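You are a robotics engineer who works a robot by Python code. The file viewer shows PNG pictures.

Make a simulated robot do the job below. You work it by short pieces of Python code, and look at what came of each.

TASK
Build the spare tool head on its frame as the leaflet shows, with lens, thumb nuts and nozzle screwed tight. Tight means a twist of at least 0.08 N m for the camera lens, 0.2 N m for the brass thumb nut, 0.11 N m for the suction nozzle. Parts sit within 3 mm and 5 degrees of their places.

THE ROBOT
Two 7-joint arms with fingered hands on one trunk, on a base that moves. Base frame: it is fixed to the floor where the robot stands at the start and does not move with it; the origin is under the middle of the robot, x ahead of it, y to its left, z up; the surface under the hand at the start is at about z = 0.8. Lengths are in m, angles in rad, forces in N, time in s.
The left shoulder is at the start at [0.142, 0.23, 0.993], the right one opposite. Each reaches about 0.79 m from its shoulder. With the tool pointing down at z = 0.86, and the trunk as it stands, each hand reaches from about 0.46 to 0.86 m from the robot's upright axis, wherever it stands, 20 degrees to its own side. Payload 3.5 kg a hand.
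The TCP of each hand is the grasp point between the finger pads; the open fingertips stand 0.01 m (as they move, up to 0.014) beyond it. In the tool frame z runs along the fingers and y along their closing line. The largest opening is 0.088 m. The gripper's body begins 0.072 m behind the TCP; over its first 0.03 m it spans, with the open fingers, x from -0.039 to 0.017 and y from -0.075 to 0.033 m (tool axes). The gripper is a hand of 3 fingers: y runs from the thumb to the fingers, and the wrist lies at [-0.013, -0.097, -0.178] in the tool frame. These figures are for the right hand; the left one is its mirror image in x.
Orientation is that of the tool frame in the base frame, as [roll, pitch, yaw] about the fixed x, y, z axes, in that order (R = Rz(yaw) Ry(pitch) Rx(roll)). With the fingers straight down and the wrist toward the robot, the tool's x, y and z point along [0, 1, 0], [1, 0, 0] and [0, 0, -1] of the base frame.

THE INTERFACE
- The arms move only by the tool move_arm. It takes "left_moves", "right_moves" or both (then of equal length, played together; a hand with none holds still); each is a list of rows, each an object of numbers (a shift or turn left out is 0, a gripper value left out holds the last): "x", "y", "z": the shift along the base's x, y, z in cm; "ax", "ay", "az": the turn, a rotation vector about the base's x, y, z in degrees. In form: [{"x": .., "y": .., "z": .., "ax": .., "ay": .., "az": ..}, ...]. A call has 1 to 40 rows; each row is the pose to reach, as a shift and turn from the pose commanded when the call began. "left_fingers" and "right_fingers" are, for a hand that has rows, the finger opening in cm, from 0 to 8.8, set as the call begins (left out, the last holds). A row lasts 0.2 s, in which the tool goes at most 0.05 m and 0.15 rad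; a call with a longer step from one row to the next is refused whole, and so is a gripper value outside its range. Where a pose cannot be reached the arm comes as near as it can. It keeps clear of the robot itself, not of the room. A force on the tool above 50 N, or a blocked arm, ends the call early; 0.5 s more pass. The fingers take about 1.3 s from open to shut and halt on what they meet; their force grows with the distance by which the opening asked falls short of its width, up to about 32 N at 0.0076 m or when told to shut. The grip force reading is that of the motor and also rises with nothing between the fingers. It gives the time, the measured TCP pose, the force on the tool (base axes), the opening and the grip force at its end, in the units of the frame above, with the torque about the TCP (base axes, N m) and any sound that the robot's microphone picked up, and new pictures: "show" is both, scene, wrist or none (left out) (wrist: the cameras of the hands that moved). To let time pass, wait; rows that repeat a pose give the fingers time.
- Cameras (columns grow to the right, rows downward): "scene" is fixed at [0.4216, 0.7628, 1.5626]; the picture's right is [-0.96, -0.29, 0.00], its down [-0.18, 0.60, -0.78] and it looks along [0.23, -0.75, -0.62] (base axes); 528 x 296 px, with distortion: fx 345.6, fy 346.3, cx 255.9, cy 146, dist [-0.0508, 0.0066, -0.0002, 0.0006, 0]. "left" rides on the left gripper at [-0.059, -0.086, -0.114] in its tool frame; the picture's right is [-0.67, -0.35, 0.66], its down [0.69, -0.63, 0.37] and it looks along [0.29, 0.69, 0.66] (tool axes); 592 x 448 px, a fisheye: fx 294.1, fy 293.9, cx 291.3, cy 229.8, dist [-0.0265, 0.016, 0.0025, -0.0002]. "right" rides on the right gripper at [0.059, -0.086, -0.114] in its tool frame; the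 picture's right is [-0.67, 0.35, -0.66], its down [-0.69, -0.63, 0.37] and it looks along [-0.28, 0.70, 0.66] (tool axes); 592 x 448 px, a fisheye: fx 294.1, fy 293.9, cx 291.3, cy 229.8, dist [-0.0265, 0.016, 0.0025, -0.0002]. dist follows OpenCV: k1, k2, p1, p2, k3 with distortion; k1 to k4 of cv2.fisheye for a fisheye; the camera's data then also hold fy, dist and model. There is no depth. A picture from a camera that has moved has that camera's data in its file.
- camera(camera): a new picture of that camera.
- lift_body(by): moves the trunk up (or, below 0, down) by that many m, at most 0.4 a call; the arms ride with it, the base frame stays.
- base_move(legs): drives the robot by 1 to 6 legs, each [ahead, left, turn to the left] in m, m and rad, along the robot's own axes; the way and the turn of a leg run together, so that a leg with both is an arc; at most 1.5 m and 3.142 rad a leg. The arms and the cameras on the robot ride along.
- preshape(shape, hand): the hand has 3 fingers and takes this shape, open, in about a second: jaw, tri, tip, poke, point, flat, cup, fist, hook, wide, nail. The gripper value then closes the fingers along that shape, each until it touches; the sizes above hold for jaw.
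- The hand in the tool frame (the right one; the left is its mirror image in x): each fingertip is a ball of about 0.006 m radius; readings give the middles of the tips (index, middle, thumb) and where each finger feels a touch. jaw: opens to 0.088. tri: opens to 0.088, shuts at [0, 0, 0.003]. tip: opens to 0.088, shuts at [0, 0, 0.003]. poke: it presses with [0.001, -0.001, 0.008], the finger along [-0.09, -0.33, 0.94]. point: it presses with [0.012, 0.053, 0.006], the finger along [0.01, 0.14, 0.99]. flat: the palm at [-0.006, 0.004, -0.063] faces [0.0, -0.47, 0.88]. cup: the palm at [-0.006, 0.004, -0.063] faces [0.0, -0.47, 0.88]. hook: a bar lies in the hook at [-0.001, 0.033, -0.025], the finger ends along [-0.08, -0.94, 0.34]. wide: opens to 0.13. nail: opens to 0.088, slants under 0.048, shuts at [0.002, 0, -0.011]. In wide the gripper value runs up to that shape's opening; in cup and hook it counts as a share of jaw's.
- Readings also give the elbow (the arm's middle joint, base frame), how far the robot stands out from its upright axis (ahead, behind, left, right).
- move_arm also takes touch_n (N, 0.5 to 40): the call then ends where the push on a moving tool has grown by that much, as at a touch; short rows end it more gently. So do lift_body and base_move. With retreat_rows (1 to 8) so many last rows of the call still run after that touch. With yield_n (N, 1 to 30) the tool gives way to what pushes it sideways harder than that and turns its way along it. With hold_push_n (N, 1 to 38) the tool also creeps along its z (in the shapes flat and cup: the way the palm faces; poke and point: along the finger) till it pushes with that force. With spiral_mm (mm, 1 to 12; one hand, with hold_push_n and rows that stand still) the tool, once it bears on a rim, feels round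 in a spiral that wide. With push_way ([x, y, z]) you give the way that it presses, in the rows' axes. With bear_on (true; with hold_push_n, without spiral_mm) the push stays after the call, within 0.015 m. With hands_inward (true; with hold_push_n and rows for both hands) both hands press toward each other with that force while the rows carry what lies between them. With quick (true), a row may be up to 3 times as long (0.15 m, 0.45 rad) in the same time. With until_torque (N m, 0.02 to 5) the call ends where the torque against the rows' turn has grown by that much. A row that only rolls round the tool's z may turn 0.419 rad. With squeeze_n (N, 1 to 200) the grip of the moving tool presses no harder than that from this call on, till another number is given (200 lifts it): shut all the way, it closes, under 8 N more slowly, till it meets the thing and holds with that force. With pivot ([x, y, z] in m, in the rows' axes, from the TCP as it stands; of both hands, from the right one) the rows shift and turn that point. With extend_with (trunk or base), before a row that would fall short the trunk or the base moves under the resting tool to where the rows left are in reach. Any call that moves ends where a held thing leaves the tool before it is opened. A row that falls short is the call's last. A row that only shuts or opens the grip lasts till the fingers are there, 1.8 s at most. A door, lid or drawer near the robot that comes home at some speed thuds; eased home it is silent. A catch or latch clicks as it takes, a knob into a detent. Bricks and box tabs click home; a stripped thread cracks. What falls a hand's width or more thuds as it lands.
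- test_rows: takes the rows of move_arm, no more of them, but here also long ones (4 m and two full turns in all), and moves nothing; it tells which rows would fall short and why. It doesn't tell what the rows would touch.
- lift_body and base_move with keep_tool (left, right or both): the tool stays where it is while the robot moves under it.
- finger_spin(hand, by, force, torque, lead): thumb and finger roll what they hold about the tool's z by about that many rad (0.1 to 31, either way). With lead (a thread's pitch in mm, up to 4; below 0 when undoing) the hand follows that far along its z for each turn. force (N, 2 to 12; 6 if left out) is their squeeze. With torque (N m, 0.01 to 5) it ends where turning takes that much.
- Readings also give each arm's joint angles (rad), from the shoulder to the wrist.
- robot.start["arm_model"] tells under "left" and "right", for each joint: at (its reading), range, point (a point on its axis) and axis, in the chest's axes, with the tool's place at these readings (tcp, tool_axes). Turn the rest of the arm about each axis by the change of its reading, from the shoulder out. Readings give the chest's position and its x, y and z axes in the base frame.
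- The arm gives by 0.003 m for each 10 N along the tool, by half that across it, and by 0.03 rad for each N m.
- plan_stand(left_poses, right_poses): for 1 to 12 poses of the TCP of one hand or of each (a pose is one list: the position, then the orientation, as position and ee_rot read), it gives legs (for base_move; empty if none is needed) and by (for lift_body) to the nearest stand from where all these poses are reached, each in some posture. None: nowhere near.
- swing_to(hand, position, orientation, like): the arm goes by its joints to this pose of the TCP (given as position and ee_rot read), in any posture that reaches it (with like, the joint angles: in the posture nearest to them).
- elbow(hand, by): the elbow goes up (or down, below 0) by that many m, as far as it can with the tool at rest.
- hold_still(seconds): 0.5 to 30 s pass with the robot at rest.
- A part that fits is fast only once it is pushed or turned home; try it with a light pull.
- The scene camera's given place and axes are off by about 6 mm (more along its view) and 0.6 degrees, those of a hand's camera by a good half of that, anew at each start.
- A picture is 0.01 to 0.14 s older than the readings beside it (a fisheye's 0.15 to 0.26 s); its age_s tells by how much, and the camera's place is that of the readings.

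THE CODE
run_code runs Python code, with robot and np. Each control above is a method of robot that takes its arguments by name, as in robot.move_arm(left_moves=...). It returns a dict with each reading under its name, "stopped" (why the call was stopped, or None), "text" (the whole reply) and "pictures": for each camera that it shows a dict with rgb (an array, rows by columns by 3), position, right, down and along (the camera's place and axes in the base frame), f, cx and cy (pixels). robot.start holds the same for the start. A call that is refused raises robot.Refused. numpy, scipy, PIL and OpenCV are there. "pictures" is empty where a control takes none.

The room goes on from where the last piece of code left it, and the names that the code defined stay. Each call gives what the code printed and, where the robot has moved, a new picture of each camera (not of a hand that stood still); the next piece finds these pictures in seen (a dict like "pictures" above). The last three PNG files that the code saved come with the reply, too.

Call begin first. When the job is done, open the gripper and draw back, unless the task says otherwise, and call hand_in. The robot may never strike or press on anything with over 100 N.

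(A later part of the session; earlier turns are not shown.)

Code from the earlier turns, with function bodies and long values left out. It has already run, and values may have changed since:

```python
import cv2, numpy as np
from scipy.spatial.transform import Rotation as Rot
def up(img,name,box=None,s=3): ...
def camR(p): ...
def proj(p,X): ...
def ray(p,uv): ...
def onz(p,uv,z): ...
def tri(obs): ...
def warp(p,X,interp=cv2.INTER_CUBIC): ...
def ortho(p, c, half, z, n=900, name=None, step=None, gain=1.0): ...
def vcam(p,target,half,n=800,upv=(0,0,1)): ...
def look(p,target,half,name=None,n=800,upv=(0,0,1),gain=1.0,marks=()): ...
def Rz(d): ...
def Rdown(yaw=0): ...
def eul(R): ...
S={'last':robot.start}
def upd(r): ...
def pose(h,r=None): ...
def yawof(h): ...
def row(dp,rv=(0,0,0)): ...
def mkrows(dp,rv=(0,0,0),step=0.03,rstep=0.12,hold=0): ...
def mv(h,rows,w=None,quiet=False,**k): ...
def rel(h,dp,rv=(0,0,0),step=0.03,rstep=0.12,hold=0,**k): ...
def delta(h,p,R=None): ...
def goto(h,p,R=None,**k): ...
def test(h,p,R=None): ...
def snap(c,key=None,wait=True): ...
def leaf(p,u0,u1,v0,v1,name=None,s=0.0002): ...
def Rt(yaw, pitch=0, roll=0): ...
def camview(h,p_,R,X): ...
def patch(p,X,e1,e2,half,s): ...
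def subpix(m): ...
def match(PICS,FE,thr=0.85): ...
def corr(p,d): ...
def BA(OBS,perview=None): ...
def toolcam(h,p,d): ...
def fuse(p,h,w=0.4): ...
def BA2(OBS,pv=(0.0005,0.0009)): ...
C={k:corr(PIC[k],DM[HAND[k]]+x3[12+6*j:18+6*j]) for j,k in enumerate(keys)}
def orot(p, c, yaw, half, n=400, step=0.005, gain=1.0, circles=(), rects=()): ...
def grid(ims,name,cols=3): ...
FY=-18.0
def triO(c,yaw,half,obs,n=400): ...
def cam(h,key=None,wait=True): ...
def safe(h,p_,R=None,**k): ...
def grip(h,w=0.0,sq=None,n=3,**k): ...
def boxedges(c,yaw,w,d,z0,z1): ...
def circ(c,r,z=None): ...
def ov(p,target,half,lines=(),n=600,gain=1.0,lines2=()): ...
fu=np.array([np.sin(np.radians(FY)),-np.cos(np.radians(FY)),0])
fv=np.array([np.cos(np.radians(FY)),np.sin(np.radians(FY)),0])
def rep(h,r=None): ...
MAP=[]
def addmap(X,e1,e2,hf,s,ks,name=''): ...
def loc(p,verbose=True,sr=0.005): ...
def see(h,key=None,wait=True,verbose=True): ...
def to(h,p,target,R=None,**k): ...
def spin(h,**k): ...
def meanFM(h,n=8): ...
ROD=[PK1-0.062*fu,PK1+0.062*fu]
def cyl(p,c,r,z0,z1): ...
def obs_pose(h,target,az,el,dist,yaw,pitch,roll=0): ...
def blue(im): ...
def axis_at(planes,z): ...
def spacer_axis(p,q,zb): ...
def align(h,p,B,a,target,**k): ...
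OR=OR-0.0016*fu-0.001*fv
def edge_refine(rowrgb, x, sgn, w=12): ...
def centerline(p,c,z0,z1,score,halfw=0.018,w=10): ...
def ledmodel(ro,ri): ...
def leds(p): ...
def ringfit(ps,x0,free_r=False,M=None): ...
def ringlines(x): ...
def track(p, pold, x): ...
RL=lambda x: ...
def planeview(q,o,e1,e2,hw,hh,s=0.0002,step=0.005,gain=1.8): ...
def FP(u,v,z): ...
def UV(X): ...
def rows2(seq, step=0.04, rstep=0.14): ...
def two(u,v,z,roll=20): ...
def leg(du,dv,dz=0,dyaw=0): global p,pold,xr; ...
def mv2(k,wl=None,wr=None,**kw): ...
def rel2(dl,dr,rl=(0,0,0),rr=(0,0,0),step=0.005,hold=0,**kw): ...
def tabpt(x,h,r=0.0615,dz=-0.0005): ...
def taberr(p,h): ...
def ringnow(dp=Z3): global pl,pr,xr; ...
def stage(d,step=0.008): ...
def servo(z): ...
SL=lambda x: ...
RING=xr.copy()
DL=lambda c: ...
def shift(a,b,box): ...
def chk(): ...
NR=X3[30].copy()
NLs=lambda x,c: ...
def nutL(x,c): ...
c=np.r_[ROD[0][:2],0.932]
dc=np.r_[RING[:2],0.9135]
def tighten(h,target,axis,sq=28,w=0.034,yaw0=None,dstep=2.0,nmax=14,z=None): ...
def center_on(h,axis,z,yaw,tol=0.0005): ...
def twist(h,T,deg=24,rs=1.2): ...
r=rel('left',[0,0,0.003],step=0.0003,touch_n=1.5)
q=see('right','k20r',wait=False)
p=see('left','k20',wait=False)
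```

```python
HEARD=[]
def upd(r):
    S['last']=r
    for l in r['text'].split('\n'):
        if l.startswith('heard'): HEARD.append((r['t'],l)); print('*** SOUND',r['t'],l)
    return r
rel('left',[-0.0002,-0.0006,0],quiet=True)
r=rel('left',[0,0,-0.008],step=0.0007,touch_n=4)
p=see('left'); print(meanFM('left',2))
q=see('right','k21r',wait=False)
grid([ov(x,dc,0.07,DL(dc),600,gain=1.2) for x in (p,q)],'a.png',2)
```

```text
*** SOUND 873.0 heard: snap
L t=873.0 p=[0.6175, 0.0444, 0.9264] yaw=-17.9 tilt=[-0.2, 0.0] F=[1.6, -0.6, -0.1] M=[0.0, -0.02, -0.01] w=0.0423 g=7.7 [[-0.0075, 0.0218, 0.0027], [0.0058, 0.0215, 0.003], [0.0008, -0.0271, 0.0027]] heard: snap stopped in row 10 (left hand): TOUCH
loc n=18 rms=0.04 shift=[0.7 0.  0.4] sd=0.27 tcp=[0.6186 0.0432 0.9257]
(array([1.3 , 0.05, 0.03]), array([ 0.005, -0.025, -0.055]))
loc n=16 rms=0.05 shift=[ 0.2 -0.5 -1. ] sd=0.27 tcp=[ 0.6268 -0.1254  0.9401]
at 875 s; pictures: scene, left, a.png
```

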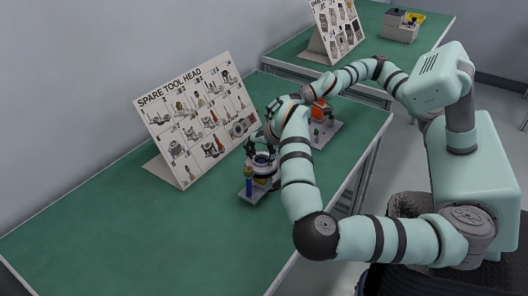

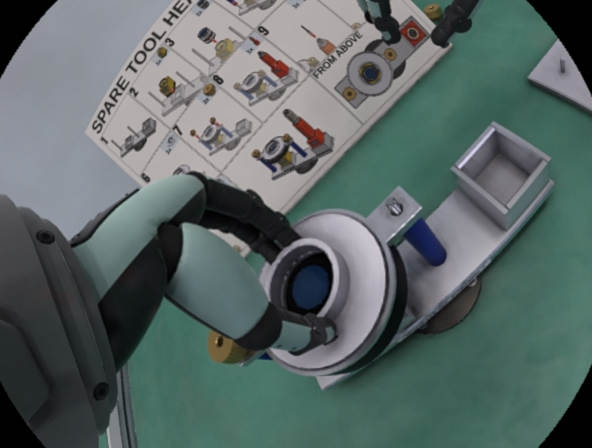

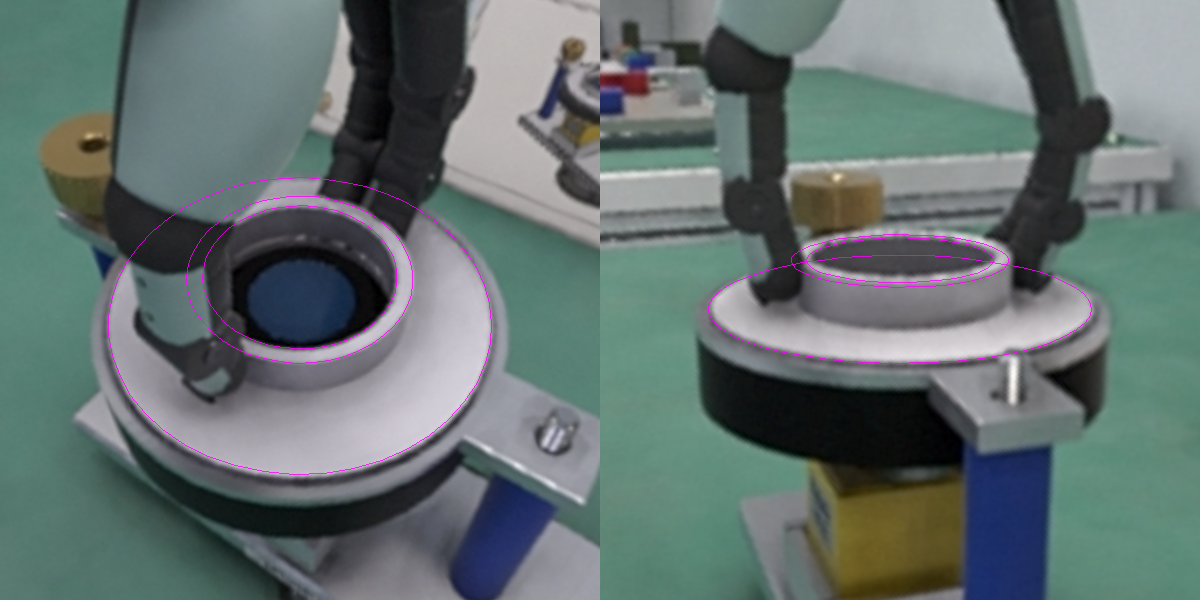

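```python
r=rel('left',[-0.0002,0,-0.003],step=0.0005,touch_n=5)
print(meanFM('left',2))
rel('left',[0,0,0.0004]); print(meanFM('left',2))
r=rel('left',[0,0,0.003],step=0.0003,touch_n=1.5)
print(meanFM('left',2))
q=see('right','k22r',wait=False)
r=rel('left',[0,0,-0.004],step=0.0005,touch_n=4)
grip('left',0.06)
rel('left',[0,0,0.04],step=0.006)
q2=see('right','k23r',wait=False)
grid([ov(x,dc,0.07,DL(dc),600,gain=1.2) for x in (q,q2)],'a.png',2)
```

```text
L t=876.5 p=[0.6175, 0.0445, 0.9262] yaw=-18.2 tilt=[-0.0, 0.2] F=[1.9, 1.1, 1.1] M=[-0.02, -0.05, -0.07] w=0.0423 g=7.7 [[-0.0078, 0.0221, 0.0038], [0.0056, 0.0219, 0.0025], [-0.0001, -0.0271, 0.0019]] stopped in row 7 (left hand): TOUCH
(array([3.1 , 0.38, 1.81]), array([-0.005, -0.05 , -0.08 ]))
L t=877.7 p=[0.6173, 0.0445, 0.9261] yaw=-18.2 tilt=[-0.0, 0.1] F=[2.8, 0.6, 2.0] M=[-0.04, -0.08, -0.05] w=0.0424 g=7.7 [[-0.0076, 0.0222, 0.003], [0.0064, 0.0223, 0.003], [-0.0013, -0.0265, 0.0016]]
(array([3.26, 0.24, 1.62]), array([-0.015, -0.02 , -0.07 ]))
L t=880.3 p=[0.6176, 0.0446, 0.9265] yaw=-18.2 tilt=[-0.0, 0.2] F=[-0.4, -0.7, -0.9] M=[-0.01, 0.0, -0.09] w=0.0424 g=8.4 [[-0.0072, 0.0216, 0.0032], [0.0063, 0.0223, 0.0036], [-0.0004, -0.0279, 0.0026]] stopped in row 5 (left hand): TOUCH
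(array([ 2.28,  0.01, -1.16]), array([-0.03 , -0.045, -0.04 ]))
loc n=16 rms=0.04 shift=[ 0.2 -0.5 -1. ] sd=0.27 tcp=[ 0.627  -0.1254  0.94  ]
L t=883.1 p=[0.6175, 0.0444, 0.9262] yaw=-18.0 tilt=[0.0, 0.1] F=[2.0, -0.3, 0.6] M=[-0.02, -0.04, -0.06] w=0.0423 g=7.8 [[-0.0069, 0.0217, 0.0035], [0.0062, 0.0224, 0.0026], [-0.0006, -0.0265, 0.002]] stopped in row 7 (left hand): TOUCH
L t=884.6 p=[0.6174, 0.0443, 0.9244] yaw=-18.0 tilt=[0.0, 0.1] F=[0.37, 0.26, 0.81] M=[-0.02, -0.05, -0.02] w=0.0609 g=0.0 [None, [0.0092, 0.0383, 0.0095], None]
L t=886.3 p=[0.6185, 0.0429, 0.9658] yaw=-18.0 tilt=[0.0, 0.1] F=[0.0, -0.1, 0.0] M=[0.02, -0.02, 0.02] w=0.0599 g=0.0 
loc n=16 rms=0.05 shift=[ 0.2 -0.3 -1.2] sd=0.27 tcp=[ 0.6267 -0.1253  0.9401]
at 886 s; pictures: scene, left, a.png
```

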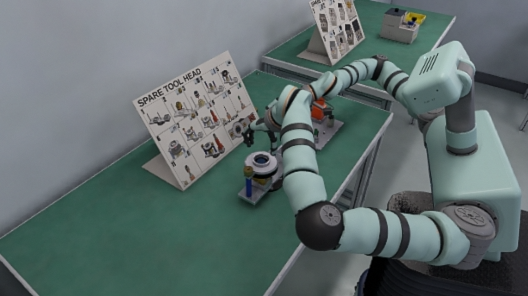

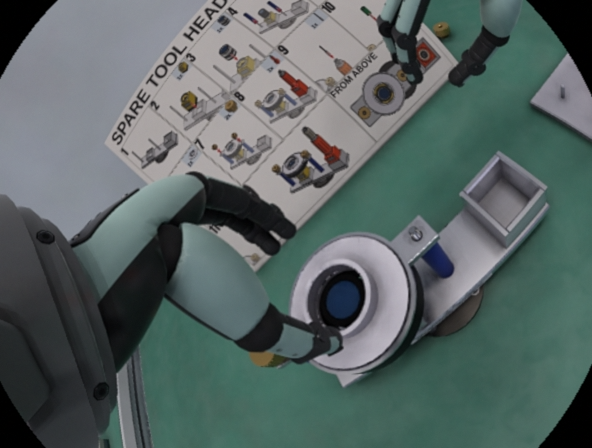

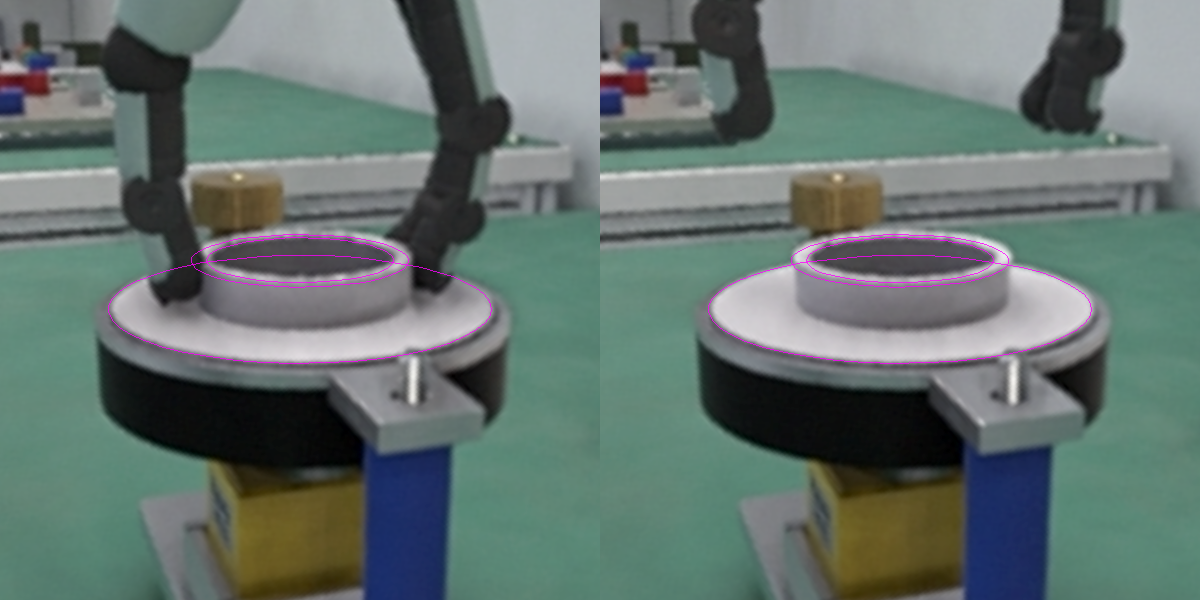

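```python
rel('left',[0,0,0.04],step=0.02)
p_,R=obs_pose('left',ROD[1]+[0,0,0.005],-98,15,0.3,-70,-33,0); print(p_)
safe('left',p_+[-0.02,0.02,0.04],R,w=0.02,step=0.025,rstep=0.1)
safe('left',p_,R,step=0.015)
safe('right',[0.62,-0.17,1.04],Rt(0),step=0.025,w=0.042)
safe('right',[0.68,-0.37,1.02],Rt(-25),step=0.025)
safe('right',[NR[0],NR[1]-0.01,0.93],Rt(-25),step=0.015)
safe('right',[NR[0],NR[1],0.86],Rt(-25),step=0.005,touch_n=4)
p=see('right','m0'); NR[2]=0.8195
grid([orot(C[k],NR,FY,0.02,400,circles=[0.013,0.003]) for k in ('m0','j0','j1')],'a.png')
```

```text
L t=887.2 p=[0.6178, 0.0449, 1.0059] yaw=-18.0 tilt=[-0.0, 0.2] F=[0.6, -0.2, -0.2] M=[0.0, 0.0, 0.01] w=0.0599 g=0.1 
[0.74035343 0.16513995 0.95287623]
L t=889.9 p=[0.7212, 0.1826, 0.9915] yaw=-70.1 tilt=[-31.2, -11.3] F=[-0.6, -0.8, 0.1] M=[0.03, 0.0, 0.0] w=0.0220 g=0.0 
L t=891.2 p=[0.7416, 0.168, 0.9514] yaw=-69.8 tilt=[-31.1, -11.2] F=[-0.2, 0.1, 0.3] M=[0.01, 0.01, 0.02] w=0.0220 g=0.0 
R t=893.7 p=[0.6191, -0.1674, 1.0423] yaw=-0.0 tilt=[0.1, -0.1] F=[0.1, -0.1, 0.0] M=[-0.01, 0.03, 0.0] w=0.0414 g=0.0 
R t=896.5 p=[0.6801, -0.3701, 1.0169] yaw=-24.7 tilt=[-0.1, 0.2] F=[0.2, 0.2, -0.2] M=[-0.02, 0.0, -0.01] w=0.0414 g=0.0 
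R t=898.7 p=[0.7603, -0.3639, 0.9302] yaw=-25.2 tilt=[0.2, 0.0] F=[0.2, -0.1, -0.7] M=[-0.01, 0.0, -0.01] w=0.0414 g=0.1 
R t=902.1 p=[0.7623, -0.3559, 0.8598] yaw=-25.2 tilt=[0.2, 0.0] F=[-0.3, -1.0, 1.0] M=[-0.03, 0.0, 0.01] w=0.0414 g=0.0 
loc n=2 rms=0.23 shift=[-0.9 -0.3  0.3] sd=0.42 tcp=[ 0.7619 -0.3554  0.861 ]
at 903 s; pictures: scene, right, left, a.png
```

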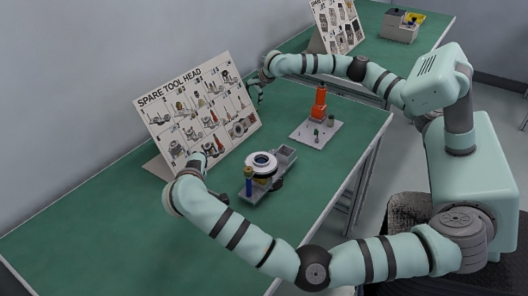

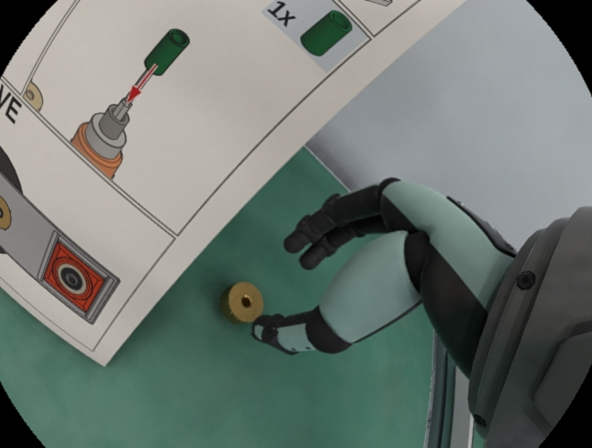

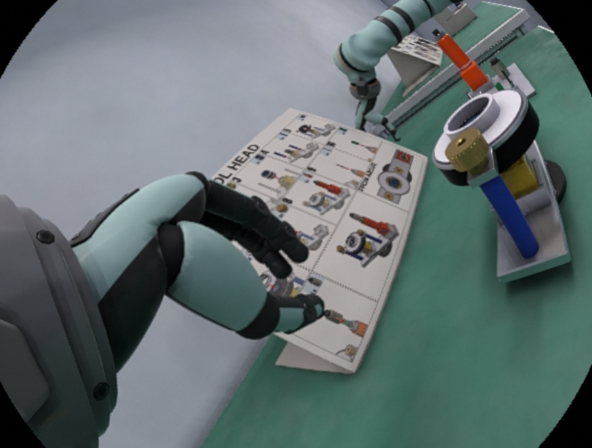

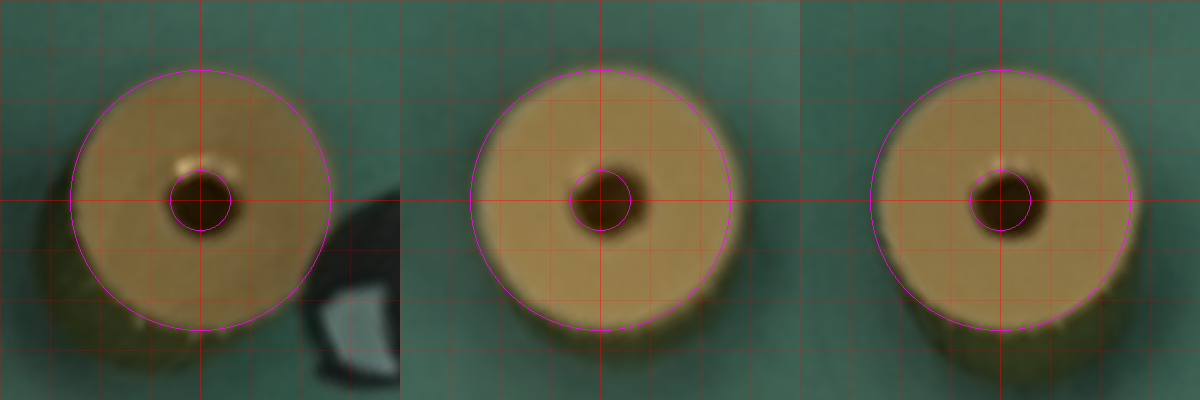

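```python
NR=NR+0.0006*fu-0.0002*fv
to('right',p,[NR[0],NR[1],0.824],Rt(-25),step=0.004,touch_n=3)
p=see('right','m1')
to('right',p,[NR[0],NR[1],0.8165],Rt(-25),step=0.003,touch_n=3)
p3=see('right','m2'); offN=p3['R'].T@(NR-p3['tcp']); print(offN)
MAP[:]=[m for m in MAP if m['name']!='nutR']
r=grip('right',0,9,n=5)
p4=see('right','m3')
rel('right',[0,0,0.008],step=0.003,hold=1)
rel('right',[-0.02,-0.015,0.002],step=0.01,hold=2)
p=see('right','m4')
grid([ov(x,x['tcp'],0.025,nutL(x,x['tcp']+x['R']@offN),400,gain=1.4) for x in (p3,p4,p)],'a.png')
```

```text
R t=905.0 p=[0.7606, -0.357, 0.8228] yaw=-25.2 tilt=[0.2, 0.0] F=[0.2, 0.4, 0.3] M=[-0.02, -0.01, 0.0] w=0.0414 g=0.0 
loc n=1 rms=0.00 shift=[-0.1  0.9 -0. ] sd=0.62 tcp=[ 0.76   -0.3555  0.8233]
R t=906.7 p=[0.7597, -0.3571, 0.8209] yaw=-25.1 tilt=[-0.2, -0.2] F=[0.4, 0.4, 1.1] M=[0.0, 0.03, 0.02] w=0.0414 g=0.1  the right forearm leant on something, up to 32 N hardest press of base, trunk or arm so far: 32 N
loc n=2 rms=0.07 shift=[0.2 0.9 0.1] sd=0.17 tcp=[ 0.7595 -0.3554  0.8215]
[0.00011377 0.00097737 0.00199148]
R t=909.4 p=[0.7596, -0.3559, 0.8203] yaw=-24.9 tilt=[-0.2, -0.3] F=[0.19, 0.09, 0.14] M=[0.01, 0.01, 0.0] w=0.0171 g=8.9 [[0.0054, 0.0098, 0.005], [-0.0052, 0.0106, 0.0026], [0.0004, -0.0142, 0.0031]] the right forearm leant on something, up to 35 N hardest press of base, trunk or arm so far: 35 N
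loc n=1 rms=0.00 shift=[0.  0.8 0. ] sd=0.55 tcp=[ 0.7596 -0.3552  0.8212]
R t=911.6 p=[0.7613, -0.3571, 0.8251] yaw=-24.9 tilt=[-0.3, -0.1] F=[0.6, -1.0, -0.5] M=[0.02, 0.0, 0.04] w=0.0171 g=9.0 [[0.0056, 0.01, 0.0045], [-0.005, 0.0097, 0.0034], [0.001, -0.0135, 0.0033]] the right forearm leant on something, up to 28 N hardest press of base, trunk or arm so far: 35 N
R t=913.3 p=[0.7409, -0.372, 0.8284] yaw=-24.9 tilt=[-0.2, 0.0] F=[0.0, -0.05, -0.63] M=[0.0, 0.0, -0.02] w=0.0171 g=8.9 [[0.0058, 0.011, 0.0037], [-0.0063, 0.0099, 0.0042], [0.0011, -0.014, 0.0013]] hardest press of base, trunk or arm so far: 35 N
loc n=1 rms=0.00 shift=[-0.1  0.5  0. ] sd=0.48 tcp=[ 0.7405 -0.3709  0.827 ]
at 914 s; hardest press of base, trunk or arm so far: 35 N; pictures: scene, right, a.png
```

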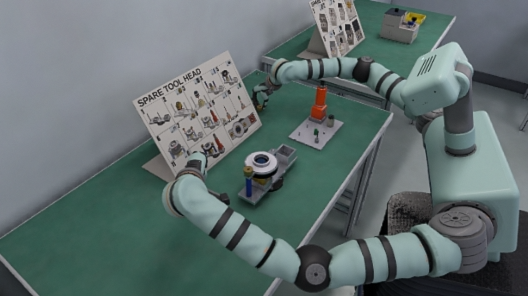

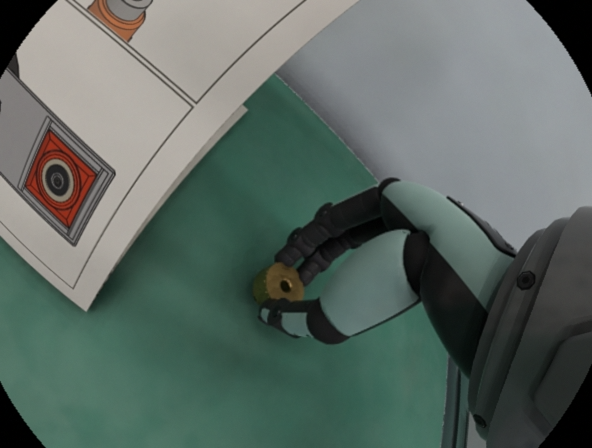

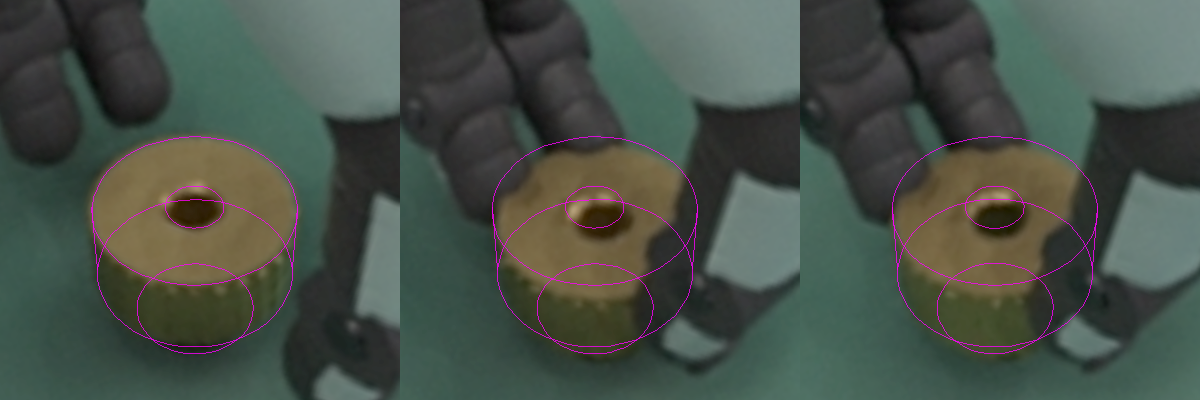

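```python
def wrist(h,r=None):
    p_,R=pose(h,r); return p_+R@np.array([-0.013 if h=='right' else 0.013,-0.097,-0.178])
def segd(a,b,X):
    t=np.clip((X-a)@(b-a)/((b-a)@(b-a)),0,1); return np.linalg.norm(a+t*(b-a)-X),t,np.round(a+t*(b-a)-X,3)
e=np.array(S['last']['right_elbow']); w=wrist('right'); print(e,w,segd(e,w,OR))
sc=snap('scene',wait=False); q=see('left','m4l',wait=False)
grid([cv2.resize(x['rgb'][40:160,240:390],None,fx=4,fy=4,interpolation=cv2.INTER_CUBIC) for x in (sc,)]+[ov(q,OR-[0,0,0.04],0.15,cyl(q,OR,0.0165,0.87,0.944)+cyl(q,OR,0.0075,0.955,0.968)+boxedges(OR,FY,0.04,0.04,0.807,0.864),600)[:480]],'a.png',2)
```

```text
[ 0.3698 -0.4328  1.0105] [ 0.64749204 -0.34216689  1.00609586] (np.float64(0.041530649525056286), np.float64(0.5230764188709468), array([ 0.004, -0.01 ,  0.04 ]))
loc n=19 rms=0.11 shift=[0.8 0.3 0. ] sd=0.35 tcp=[0.7408 0.1667 0.9519]
at 914 s; hardest press of base, trunk or arm so far: 35 N; pictures: a.png
```

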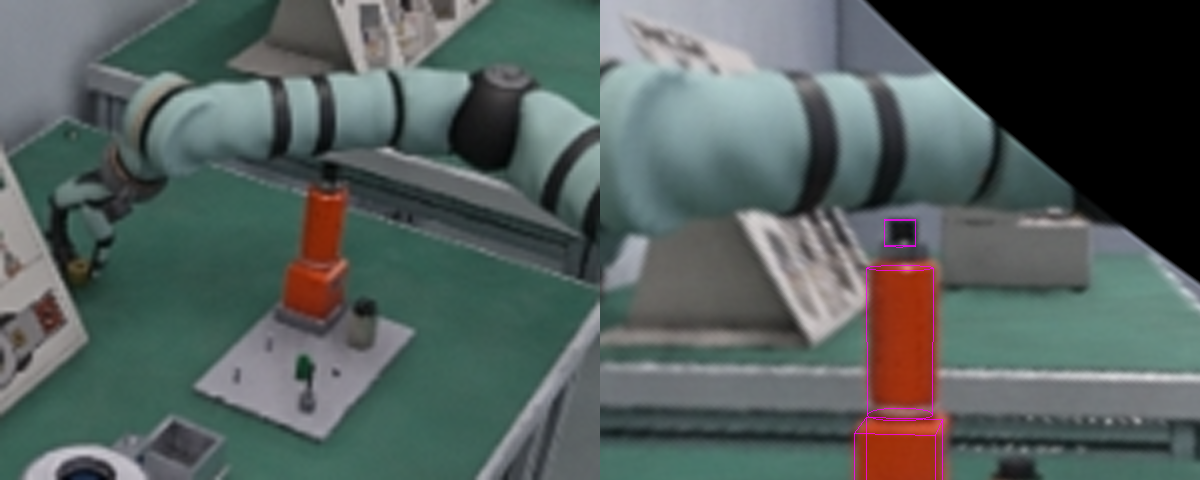

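```python
def fore(h='right',X=None):
    X=OR if X is None else X
    d=segd(np.array(S['last'][h+'_elbow']),wrist(h),X); print('  forearm axis to tip',round(d[0],4),d[2],'elbow',S['last'][h+'_elbow']); return d[0]
r=upd(robot.elbow(hand='right',by=0.07)); rep('right'); fore()
```

```text
R t=915.1 p=[0.7409, -0.3725, 0.8282] yaw=-24.9 tilt=[-0.2, 0.0] F=[-0.1, 0.2, 0.1] M=[0.0, 0.0, -0.01] w=0.0168 g=8.5 [[0.0059, 0.0091, 0.0042], [-0.006, 0.0102, 0.0034], [-0.0001, -0.0137, 0.0029]] hardest press of base, trunk or arm so far: 35 N
  forearm axis to tip 0.0727 [0.018 0.004 0.07 ] elbow [0.37, -0.4104, 1.0817]
at 915 s; hardest press of base, trunk or arm so far: 35 N; pictures: scene
```

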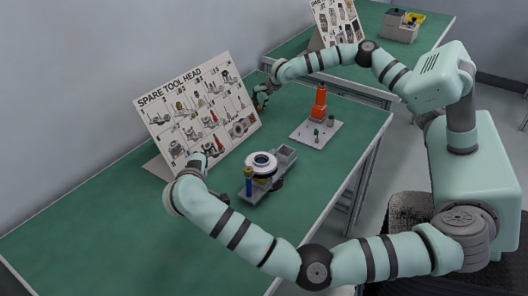

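```python
def rep(h,r=None):
    r=r or S['last']; p,R=pose(h,r)
    tilt=Rot.from_matrix(R@Rdown(np.degrees(np.arctan2(R[1,1],R[0,1]))).T).as_rotvec()
    extra=[l[:400] for l in r['text'].split('\n') if not l.startswith(('left_','right_','t:','trunk travel','robot x','stands out','chest','left joints allow','right joints allow','hardest press of base, trunk or arm so far: 35 N')) and l.strip()]
    extra=[e.replace('the force on the tool changed by as much as was asked; the commanded pose now lies on the row\'s line, as far along as the tool got','TOUCH') for e in extra]
    F=r.get(h+'_mean force',r[h+'_ft_force'])
    print('%s t=%.1f p=%s yaw=%.1f tilt=%s F=%s M=%s w=%.4f g=%.1f'%(h[0].upper(),r['t'],np.round(p,4).tolist(),np.degrees(np.arctan2(R[1,1],R[0,1])),np.round(np.degrees(tilt[:2]),1).tolist(),F,r[h+'_moment'],r[h+'_gripper_width'],r[h+'_grasp_force']),r.get(h+'_touch',''),*extra)
def upd(r):
    S['last']=r
    for l in r['text'].split('\n'):
        if l.startswith('heard'): HEARD.append((r['t'],l)); print('*** SOUND',r['t'],l)
        if 'leant' in l or 'struck' in l: raise Exception(l)
    return r
r=rel('right',[0,0,-0.011],step=0.001,touch_n=2); fore()
grip('right',0.04); fore()
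p=see('right','m5')
N2=p['tcp']+p['R']@offN; N2[2]=0.8195
grid([orot(p,N2,FY,0.02,400,circles=[0.013,0.003]),ov(p,N2,0.025,nutL(p,N2),400,gain=1.4)],'a.png',2)
```

```text
R t=917.5 p=[0.7403, -0.3725, 0.8209] yaw=-24.9 tilt=[-0.2, 0.0] F=[0.6, -0.5, -0.3] M=[0.02, 0.02, -0.01] w=0.0168 g=9.0 [[0.006, 0.0106, 0.0036], [-0.0061, 0.01, 0.0028], [-0.0004, -0.014, 0.0038]] stopped in row 9 (right hand): TOUCH
  forearm axis to tip 0.0668 [0.017 0.003 0.064] elbow [0.3737, -0.4109, 1.0765]
R t=919.2 p=[0.7407, -0.3719, 0.821] yaw=-24.9 tilt=[-0.2, 0.0] F=[0.08, 0.08, 0.44] M=[-0.02, -0.02, -0.01] w=0.0393 g=0.1 
  forearm axis to tip 0.0669 [0.017 0.004 0.065] elbow [0.3729, -0.411, 1.0766]
loc n=1 rms=0.00 shift=[-0.8  0.2 -0.4] sd=0.48 tcp=[ 0.7404 -0.3712  0.8202]
at 920 s; hardest press of base, trunk or arm so far: 35 N; pictures: scene, right, a.png
```

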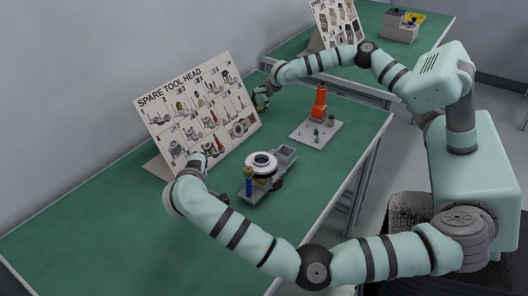

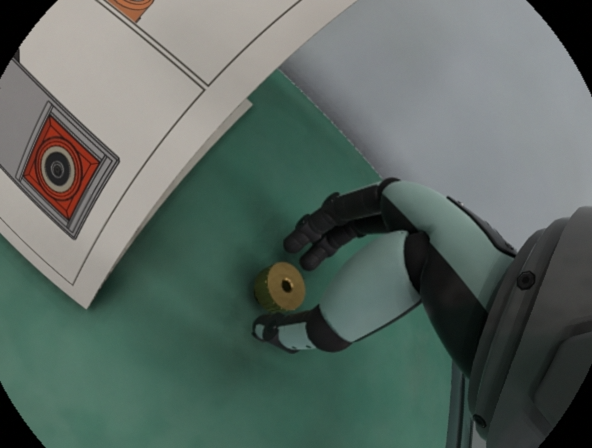

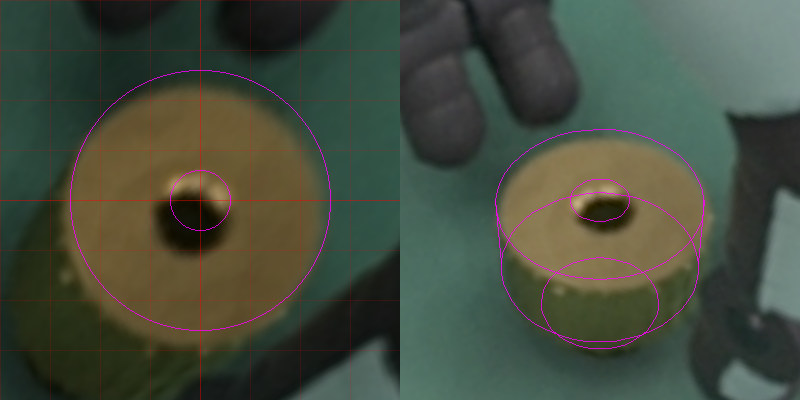

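```python
N2=N2-0.0008*fu-0.0016*fv
to('right',p,[N2[0],N2[1],0.816],Rt(-25),step=0.002,touch_n=3); fore()
p3=see('right','m6'); offN=p3['R'].T@(N2-p3['tcp']); print(offN)
r=grip('right',0,9,n=5)
rel('right',[0,0,0.008],step=0.003,hold=1); fore()
rel('right',[-0.015,-0.01,0.002],step=0.01,hold=2); fore()
p=see('right','m7')
grid([ov(x,x['tcp'],0.025,nutL(x,x['tcp']+x['R']@offN),400,gain=1.4) for x in (p3,p)],'a.png',2)
```

```text
R t=920.7 p=[0.7392, -0.3718, 0.8172] yaw=-24.9 tilt=[-0.2, 0.0] F=[0.4, 0.0, -0.4] M=[0.03, -0.01, 0.0] w=0.0393 g=0.0 
  forearm axis to tip 0.0639 [0.017 0.003 0.061] elbow [0.3737, -0.4129, 1.0747]
loc n=1 rms=0.00 shift=[-0.4  0.9 -0. ] sd=0.63 tcp=[ 0.7392 -0.3709  0.8176]
[ 0.00097263  0.00054262 -0.00189932]
R t=923.0 p=[0.7396, -0.3715, 0.8169] yaw=-24.9 tilt=[-0.2, 0.0] F=[-0.02, -0.17, 0.14] M=[0.0, -0.05, 0.01] w=0.0200 g=8.8 [[0.0049, 0.0128, 0.0031], [-0.0065, 0.0114, 0.0032], [-0.0004, -0.0104, 0.0023]]
R t=924.0 p=[0.7393, -0.3722, 0.8239] yaw=-24.9 tilt=[-0.2, 0.0] F=[-0.1, 0.2, -0.3] M=[0.01, -0.04, 0.0] w=0.0201 g=9.2 [[0.0048, 0.0134, 0.0035], [-0.0061, 0.0125, 0.0029], [0.0006, -0.0106, 0.0022]]
  forearm axis to tip 0.0688 [0.017 0.005 0.066] elbow [0.3708, -0.4082, 1.0783]
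R t=924.8 p=[0.7238, -0.3822, 0.826] yaw=-24.9 tilt=[0.2, 0.0] F=[-0.13, -0.05, -0.58] M=[0.0, 0.0, 0.01] w=0.0201 g=8.9 [[0.0051, 0.0132, 0.003], [-0.0051, 0.012, 0.0028], [0.0002, -0.0111, 0.0019]]
  forearm axis to tip 0.0666 [ 0.018 -0.003  0.064] elbow [0.3557, -0.4227, 1.0798]
loc n=1 rms=0.01 shift=[0.8 0.6 0.6] sd=0.47 tcp=[ 0.7242 -0.3808  0.8265]
at 925 s; hardest press of base, trunk or arm so far: 35 N; pictures: scene, right, a.png
```

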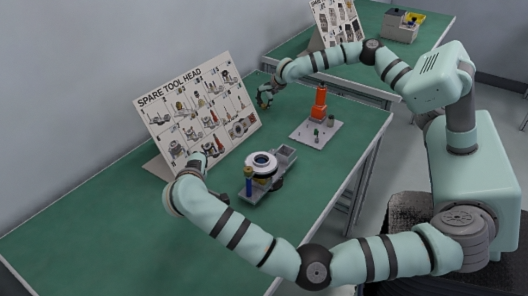

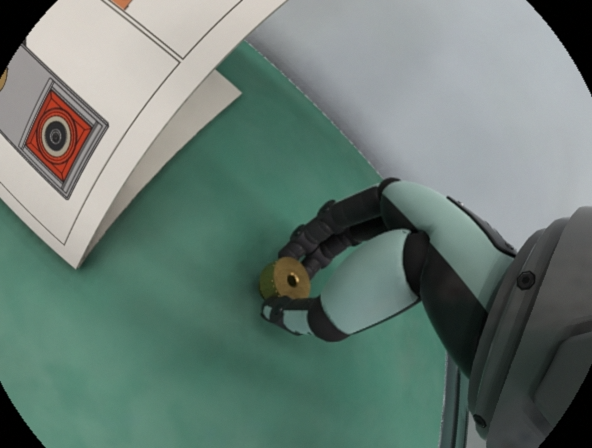

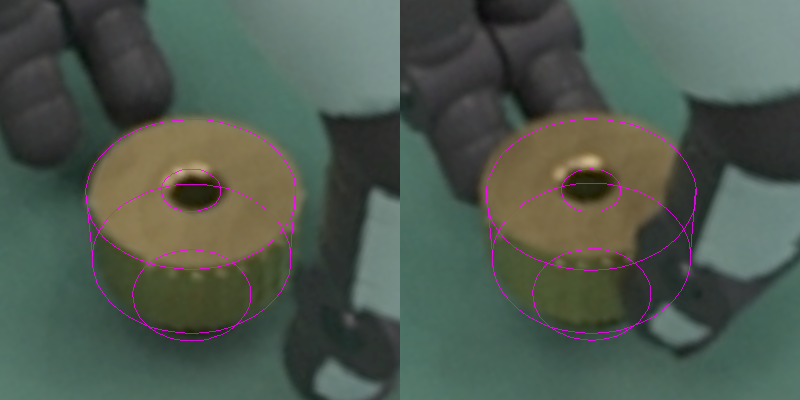

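```python
import inspect
r=robot.hold_still(seconds=0.5)
print(r['text'][:2500])
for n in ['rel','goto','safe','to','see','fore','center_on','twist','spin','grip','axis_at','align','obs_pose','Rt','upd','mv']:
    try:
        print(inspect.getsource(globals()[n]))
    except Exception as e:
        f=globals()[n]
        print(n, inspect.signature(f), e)
```

```text
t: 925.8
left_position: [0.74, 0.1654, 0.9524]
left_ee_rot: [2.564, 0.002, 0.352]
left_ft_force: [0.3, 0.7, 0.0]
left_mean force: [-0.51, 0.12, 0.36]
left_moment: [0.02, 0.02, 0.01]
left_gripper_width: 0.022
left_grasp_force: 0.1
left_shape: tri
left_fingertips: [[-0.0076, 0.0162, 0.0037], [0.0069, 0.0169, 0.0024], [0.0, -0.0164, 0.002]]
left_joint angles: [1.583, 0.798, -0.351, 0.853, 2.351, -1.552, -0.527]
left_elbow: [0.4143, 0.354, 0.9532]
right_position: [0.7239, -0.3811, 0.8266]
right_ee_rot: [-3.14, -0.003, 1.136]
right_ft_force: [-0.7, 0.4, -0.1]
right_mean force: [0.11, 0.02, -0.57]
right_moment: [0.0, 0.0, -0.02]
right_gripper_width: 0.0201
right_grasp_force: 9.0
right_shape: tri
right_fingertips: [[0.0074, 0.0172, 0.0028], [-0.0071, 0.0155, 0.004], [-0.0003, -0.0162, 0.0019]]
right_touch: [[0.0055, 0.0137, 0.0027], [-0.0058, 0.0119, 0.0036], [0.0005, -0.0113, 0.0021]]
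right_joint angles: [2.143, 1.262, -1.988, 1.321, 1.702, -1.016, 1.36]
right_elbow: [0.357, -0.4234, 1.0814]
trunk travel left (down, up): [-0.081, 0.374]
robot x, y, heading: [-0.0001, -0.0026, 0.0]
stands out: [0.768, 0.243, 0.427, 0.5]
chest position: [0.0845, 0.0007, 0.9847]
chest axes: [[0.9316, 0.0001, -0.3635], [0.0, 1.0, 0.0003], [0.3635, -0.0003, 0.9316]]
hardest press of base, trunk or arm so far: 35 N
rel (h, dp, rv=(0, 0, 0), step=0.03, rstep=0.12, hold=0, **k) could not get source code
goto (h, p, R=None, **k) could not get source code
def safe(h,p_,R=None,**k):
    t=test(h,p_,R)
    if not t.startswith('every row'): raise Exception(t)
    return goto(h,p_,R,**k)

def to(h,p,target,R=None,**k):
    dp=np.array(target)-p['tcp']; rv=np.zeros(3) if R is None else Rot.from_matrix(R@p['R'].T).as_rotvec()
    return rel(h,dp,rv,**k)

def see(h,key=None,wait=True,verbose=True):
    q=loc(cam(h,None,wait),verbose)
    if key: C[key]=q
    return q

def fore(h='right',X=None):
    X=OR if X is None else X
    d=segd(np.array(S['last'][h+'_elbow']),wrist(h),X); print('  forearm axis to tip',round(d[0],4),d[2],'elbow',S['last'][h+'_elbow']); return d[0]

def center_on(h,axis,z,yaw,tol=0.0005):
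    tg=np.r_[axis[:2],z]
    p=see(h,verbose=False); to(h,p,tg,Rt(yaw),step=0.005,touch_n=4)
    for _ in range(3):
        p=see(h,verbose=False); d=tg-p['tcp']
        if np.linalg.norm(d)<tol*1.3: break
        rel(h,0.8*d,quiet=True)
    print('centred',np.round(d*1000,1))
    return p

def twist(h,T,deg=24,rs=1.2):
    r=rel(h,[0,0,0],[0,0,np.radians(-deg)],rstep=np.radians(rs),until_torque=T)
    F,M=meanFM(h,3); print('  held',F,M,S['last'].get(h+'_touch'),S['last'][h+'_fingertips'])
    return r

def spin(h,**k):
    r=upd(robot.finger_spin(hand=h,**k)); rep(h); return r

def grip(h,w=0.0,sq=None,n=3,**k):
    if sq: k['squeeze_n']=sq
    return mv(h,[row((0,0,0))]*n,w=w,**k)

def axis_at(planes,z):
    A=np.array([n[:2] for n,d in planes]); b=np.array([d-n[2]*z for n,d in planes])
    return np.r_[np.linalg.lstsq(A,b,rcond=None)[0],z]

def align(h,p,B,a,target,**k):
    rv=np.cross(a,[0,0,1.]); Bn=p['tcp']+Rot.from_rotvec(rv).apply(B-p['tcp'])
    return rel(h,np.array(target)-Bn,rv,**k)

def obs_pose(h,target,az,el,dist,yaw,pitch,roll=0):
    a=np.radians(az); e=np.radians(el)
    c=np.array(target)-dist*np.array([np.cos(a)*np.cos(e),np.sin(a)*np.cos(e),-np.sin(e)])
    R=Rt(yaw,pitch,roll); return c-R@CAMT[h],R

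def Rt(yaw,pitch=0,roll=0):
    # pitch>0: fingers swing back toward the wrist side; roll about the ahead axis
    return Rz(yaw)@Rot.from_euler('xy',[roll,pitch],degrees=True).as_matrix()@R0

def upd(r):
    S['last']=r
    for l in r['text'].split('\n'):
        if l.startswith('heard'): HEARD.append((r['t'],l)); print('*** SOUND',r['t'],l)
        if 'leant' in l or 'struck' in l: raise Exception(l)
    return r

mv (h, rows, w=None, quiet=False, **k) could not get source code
at 926 s; hardest press of base, trunk or arm so far: 35 N; pictures: scene
```

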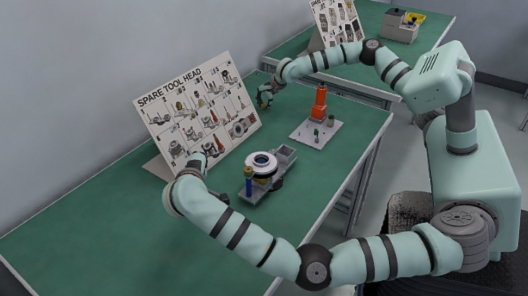

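```python
h='right'
fore(h)
p0=snap(h)
for dz in (0.04,0.06,0.07):
    rel(h,[0,0,dz],step=0.015); fore(h)
p=see(h,'n2a')
print(p['tcp'])
N=p['tcp']+p['R']@offN
grid([ov(p,N,0.03,nutL(p,N))],'a.png',1)
```

```text
forearm axis to tip 0.0677 [ 0.019 -0.003  0.065] elbow [0.357, -0.4234, 1.0814]
R t=927.3 p=[0.7261, -0.383, 0.8663] yaw=-24.9 tilt=[0.2, 0.0] F=[0.7, 0.0, -0.8] M=[0.01, 0.02, 0.03] w=0.0194 g=8.9 [[0.0058, 0.0126, 0.003], [-0.0063, 0.0118, 0.0029], [-0.0008, -0.0105, 0.002]]
  forearm axis to tip 0.0961 [ 0.017 -0.004  0.094] elbow [0.3515, -0.422, 1.0931]
R t=928.5 p=[0.7253, -0.3828, 0.9264] yaw=-24.9 tilt=[0.2, 0.1] F=[-0.1, 0.4, -0.3] M=[-0.03, 0.0, -0.02] w=0.0194 g=8.6 [[0.0063, 0.0126, 0.0033], [-0.0053, 0.0115, 0.003], [0.0, -0.011, 0.0024]]
  forearm axis to tip 0.1414 [ 0.007 -0.005  0.141] elbow [0.3504, -0.4197, 1.1157]
R t=929.8 p=[0.726, -0.3812, 0.997] yaw=-24.9 tilt=[0.2, 0.1] F=[-0.8, 0.7, -1.1] M=[-0.02, -0.01, 0.02] w=0.0194 g=8.8 [[0.0059, 0.0132, 0.0023], [-0.0064, 0.012, 0.0032], [-0.0001, -0.011, 0.0018]]
  forearm axis to tip 0.1883 [-0.025 -0.005  0.187] elbow [0.3475, -0.4065, 1.135]
loc n=5 rms=0.05 shift=[-0.8  0.3 -0.2] sd=0.24 tcp=[ 0.7255 -0.3802  0.9969]
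[ 0.72547464 -0.38022152  0.99688727]
at 930 s; hardest press of base, trunk or arm so far: 35 N; pictures: scene, right, a.png
```

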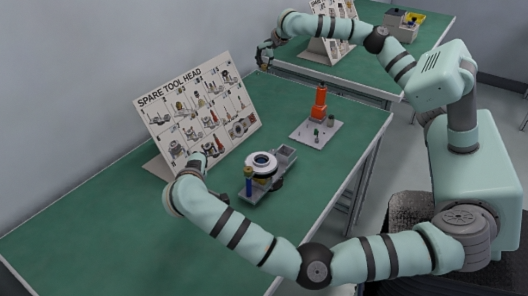

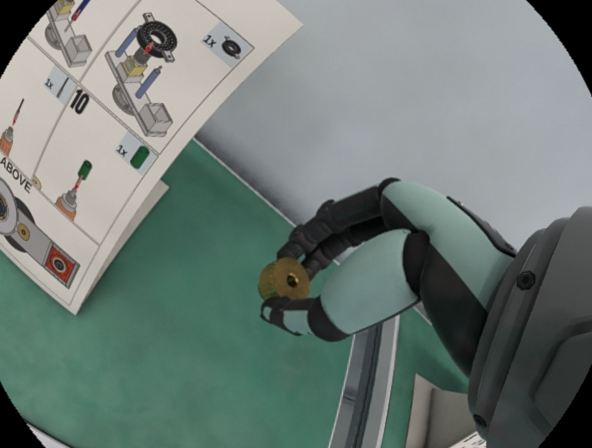

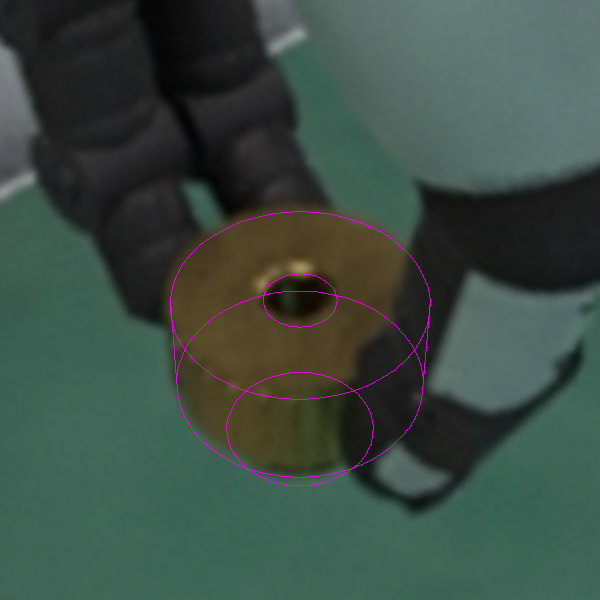

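```python
safe(h,[0.66,-0.2,1.0],Rt(-22),step=0.02); fore(h)
safe(h,[ROD[1][0],ROD[1][1],0.975],Rt(-18),step=0.02); fore(h)
p=see(h,'n2b'); q=see('left','n2l')
N=p['tcp']+p['R']@offN; print(N)
Rd=np.r_[ROD[1][:2],0.9195]
grid([ov(p,(N+Rd)/2,0.05,nutL(p,N),lines2=cyl(p,Rd,0.003,0.912,0.9195)),ov(q,(N+Rd)/2,0.05,nutL(q,N),lines2=cyl(q,Rd,0.003,0.912,0.9195))],'a.png',2)
```

```text
R t=932.8 p=[0.6584, -0.1976, 0.9993] yaw=-21.9 tilt=[-0.3, 0.1] F=[0.5, 0.6, -1.0] M=[0.0, 0.03, -0.04] w=0.0180 g=8.8 [[0.0057, 0.0127, 0.0035], [-0.0059, 0.0125, 0.0029], [0.0006, -0.0118, 0.0028]]
  forearm axis to tip 0.2437 [-0.075  0.093  0.212] elbow [0.3403, -0.365, 1.1826]
R t=936.0 p=[0.5996, -0.0176, 0.977] yaw=-18.3 tilt=[-0.0, -0.0] F=[-0.6, -0.1, -1.4] M=[0.02, -0.01, 0.0] w=0.0187 g=9.7 [[0.0054, 0.0119, 0.003], [-0.0064, 0.0108, 0.0027], [0.0002, -0.0124, 0.0031]]
  forearm axis to tip 0.3072 [-0.146  0.13   0.237] elbow [0.3632, -0.2492, 1.2057]
loc n=21 rms=0.08 shift=[-0.2  0.9 -0.9] sd=0.25 tcp=[ 0.6005 -0.0175  0.9766]
loc n=19 rms=0.12 shift=[0.7 0.3 0.5] sd=0.34 tcp=[0.7408 0.1678 0.9515]
[ 0.60130228 -0.0167026   0.97846816]
at 937 s; hardest press of base, trunk or arm so far: 35 N; pictures: scene, right, a.png
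```

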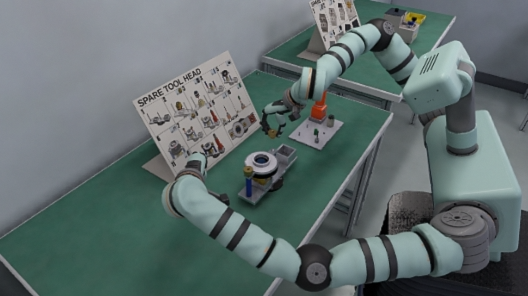

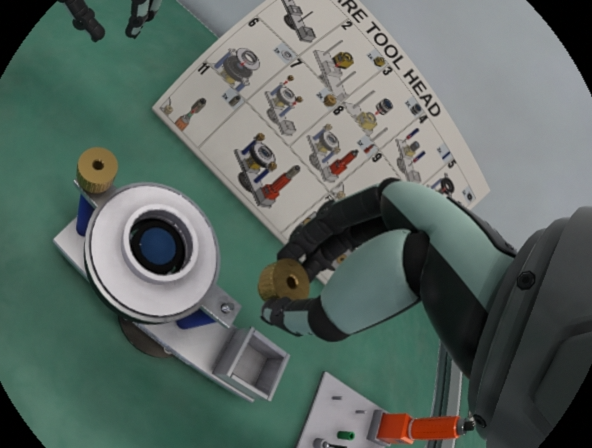

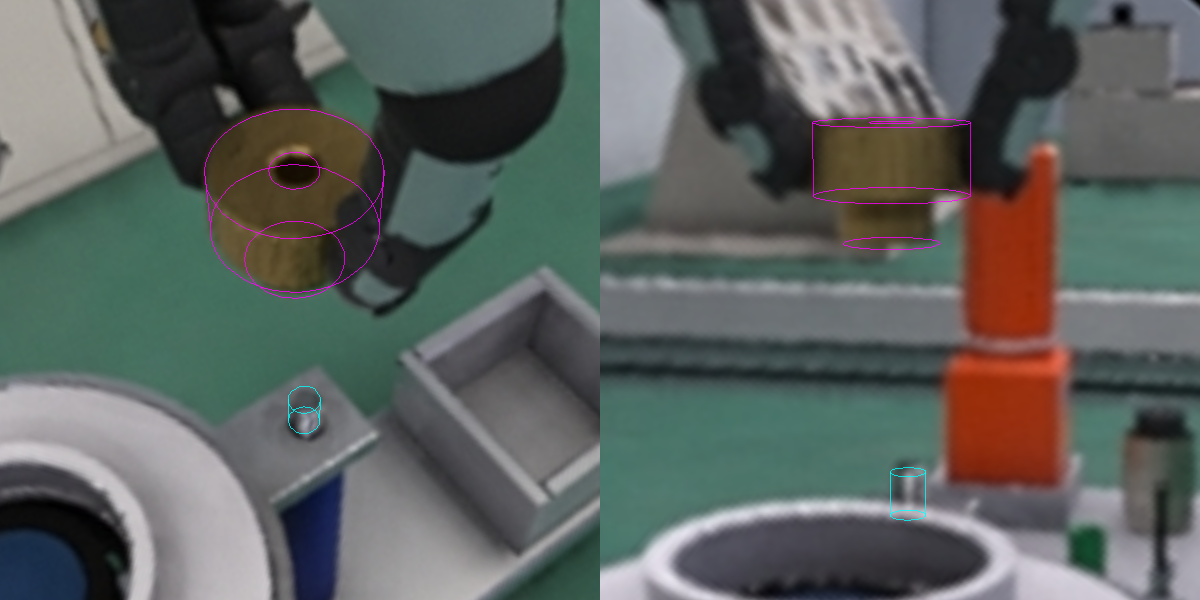

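```python
offN=np.array([0.001,0.0012,-0.0019])
def nutview(half=0.03):
    p=see('right','nr',verbose=False); q=see('left','nl',verbose=False)
    N=p['tcp']+p['R']@offN; print('N',np.round(N,4),'d',np.round((N-Rd)*1000,1))
    c=np.r_[Rd[:2],0.928]
    grid([ov(p,c,half,nutL(p,N),lines2=cyl(p,Rd,0.003,0.912,0.9195),gain=1.3),ov(q,c,half,nutL(q,N),lines2=cyl(q,Rd,0.003,0.912,0.9195),gain=1.3)],'a.png',2)
    return p,q,N
tg=np.r_[Rd[:2],0.9435]-Rt(-18)@offN
to(h,p,tg,Rt(-18),step=0.005,touch_n=3)
p=see(h); d=tg-p['tcp']; print(d)
if np.linalg.norm(d)>0.0006: rel(h,0.8*d)
p,q,N=nutview()
```

```text
R t=939.0 p=[0.5968, -0.0189, 0.9405] yaw=-17.8 tilt=[-0.0, 0.1] F=[-0.1, 0.0, -1.7] M=[-0.01, 0.0, 0.0] w=0.0188 g=9.0 [[0.0063, 0.0118, 0.0029], [-0.0065, 0.0118, 0.0029], [-0.0002, -0.0114, 0.0029]]
loc n=20 rms=0.09 shift=[-0.5 -0.3 -0.1] sd=0.26 tcp=[ 0.5963 -0.018   0.9402]
[0.00095457 0.00157901 0.00141498]
R t=940.1 p=[0.5964, -0.0157, 0.9419] yaw=-17.8 tilt=[-0.0, 0.1] F=[-0.4, 0.4, -0.4] M=[0.0, 0.01, -0.01] w=0.0188 g=9.5 [[0.0058, 0.0124, 0.0032], [-0.0061, 0.011, 0.0031], [-0.0002, -0.0123, 0.0025]]
N [ 0.5981 -0.0152  0.9434] d [-0.6  0.7 23.9]
at 941 s; hardest press of base, trunk or arm so far: 35 N; pictures: scene, right, a.png
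```

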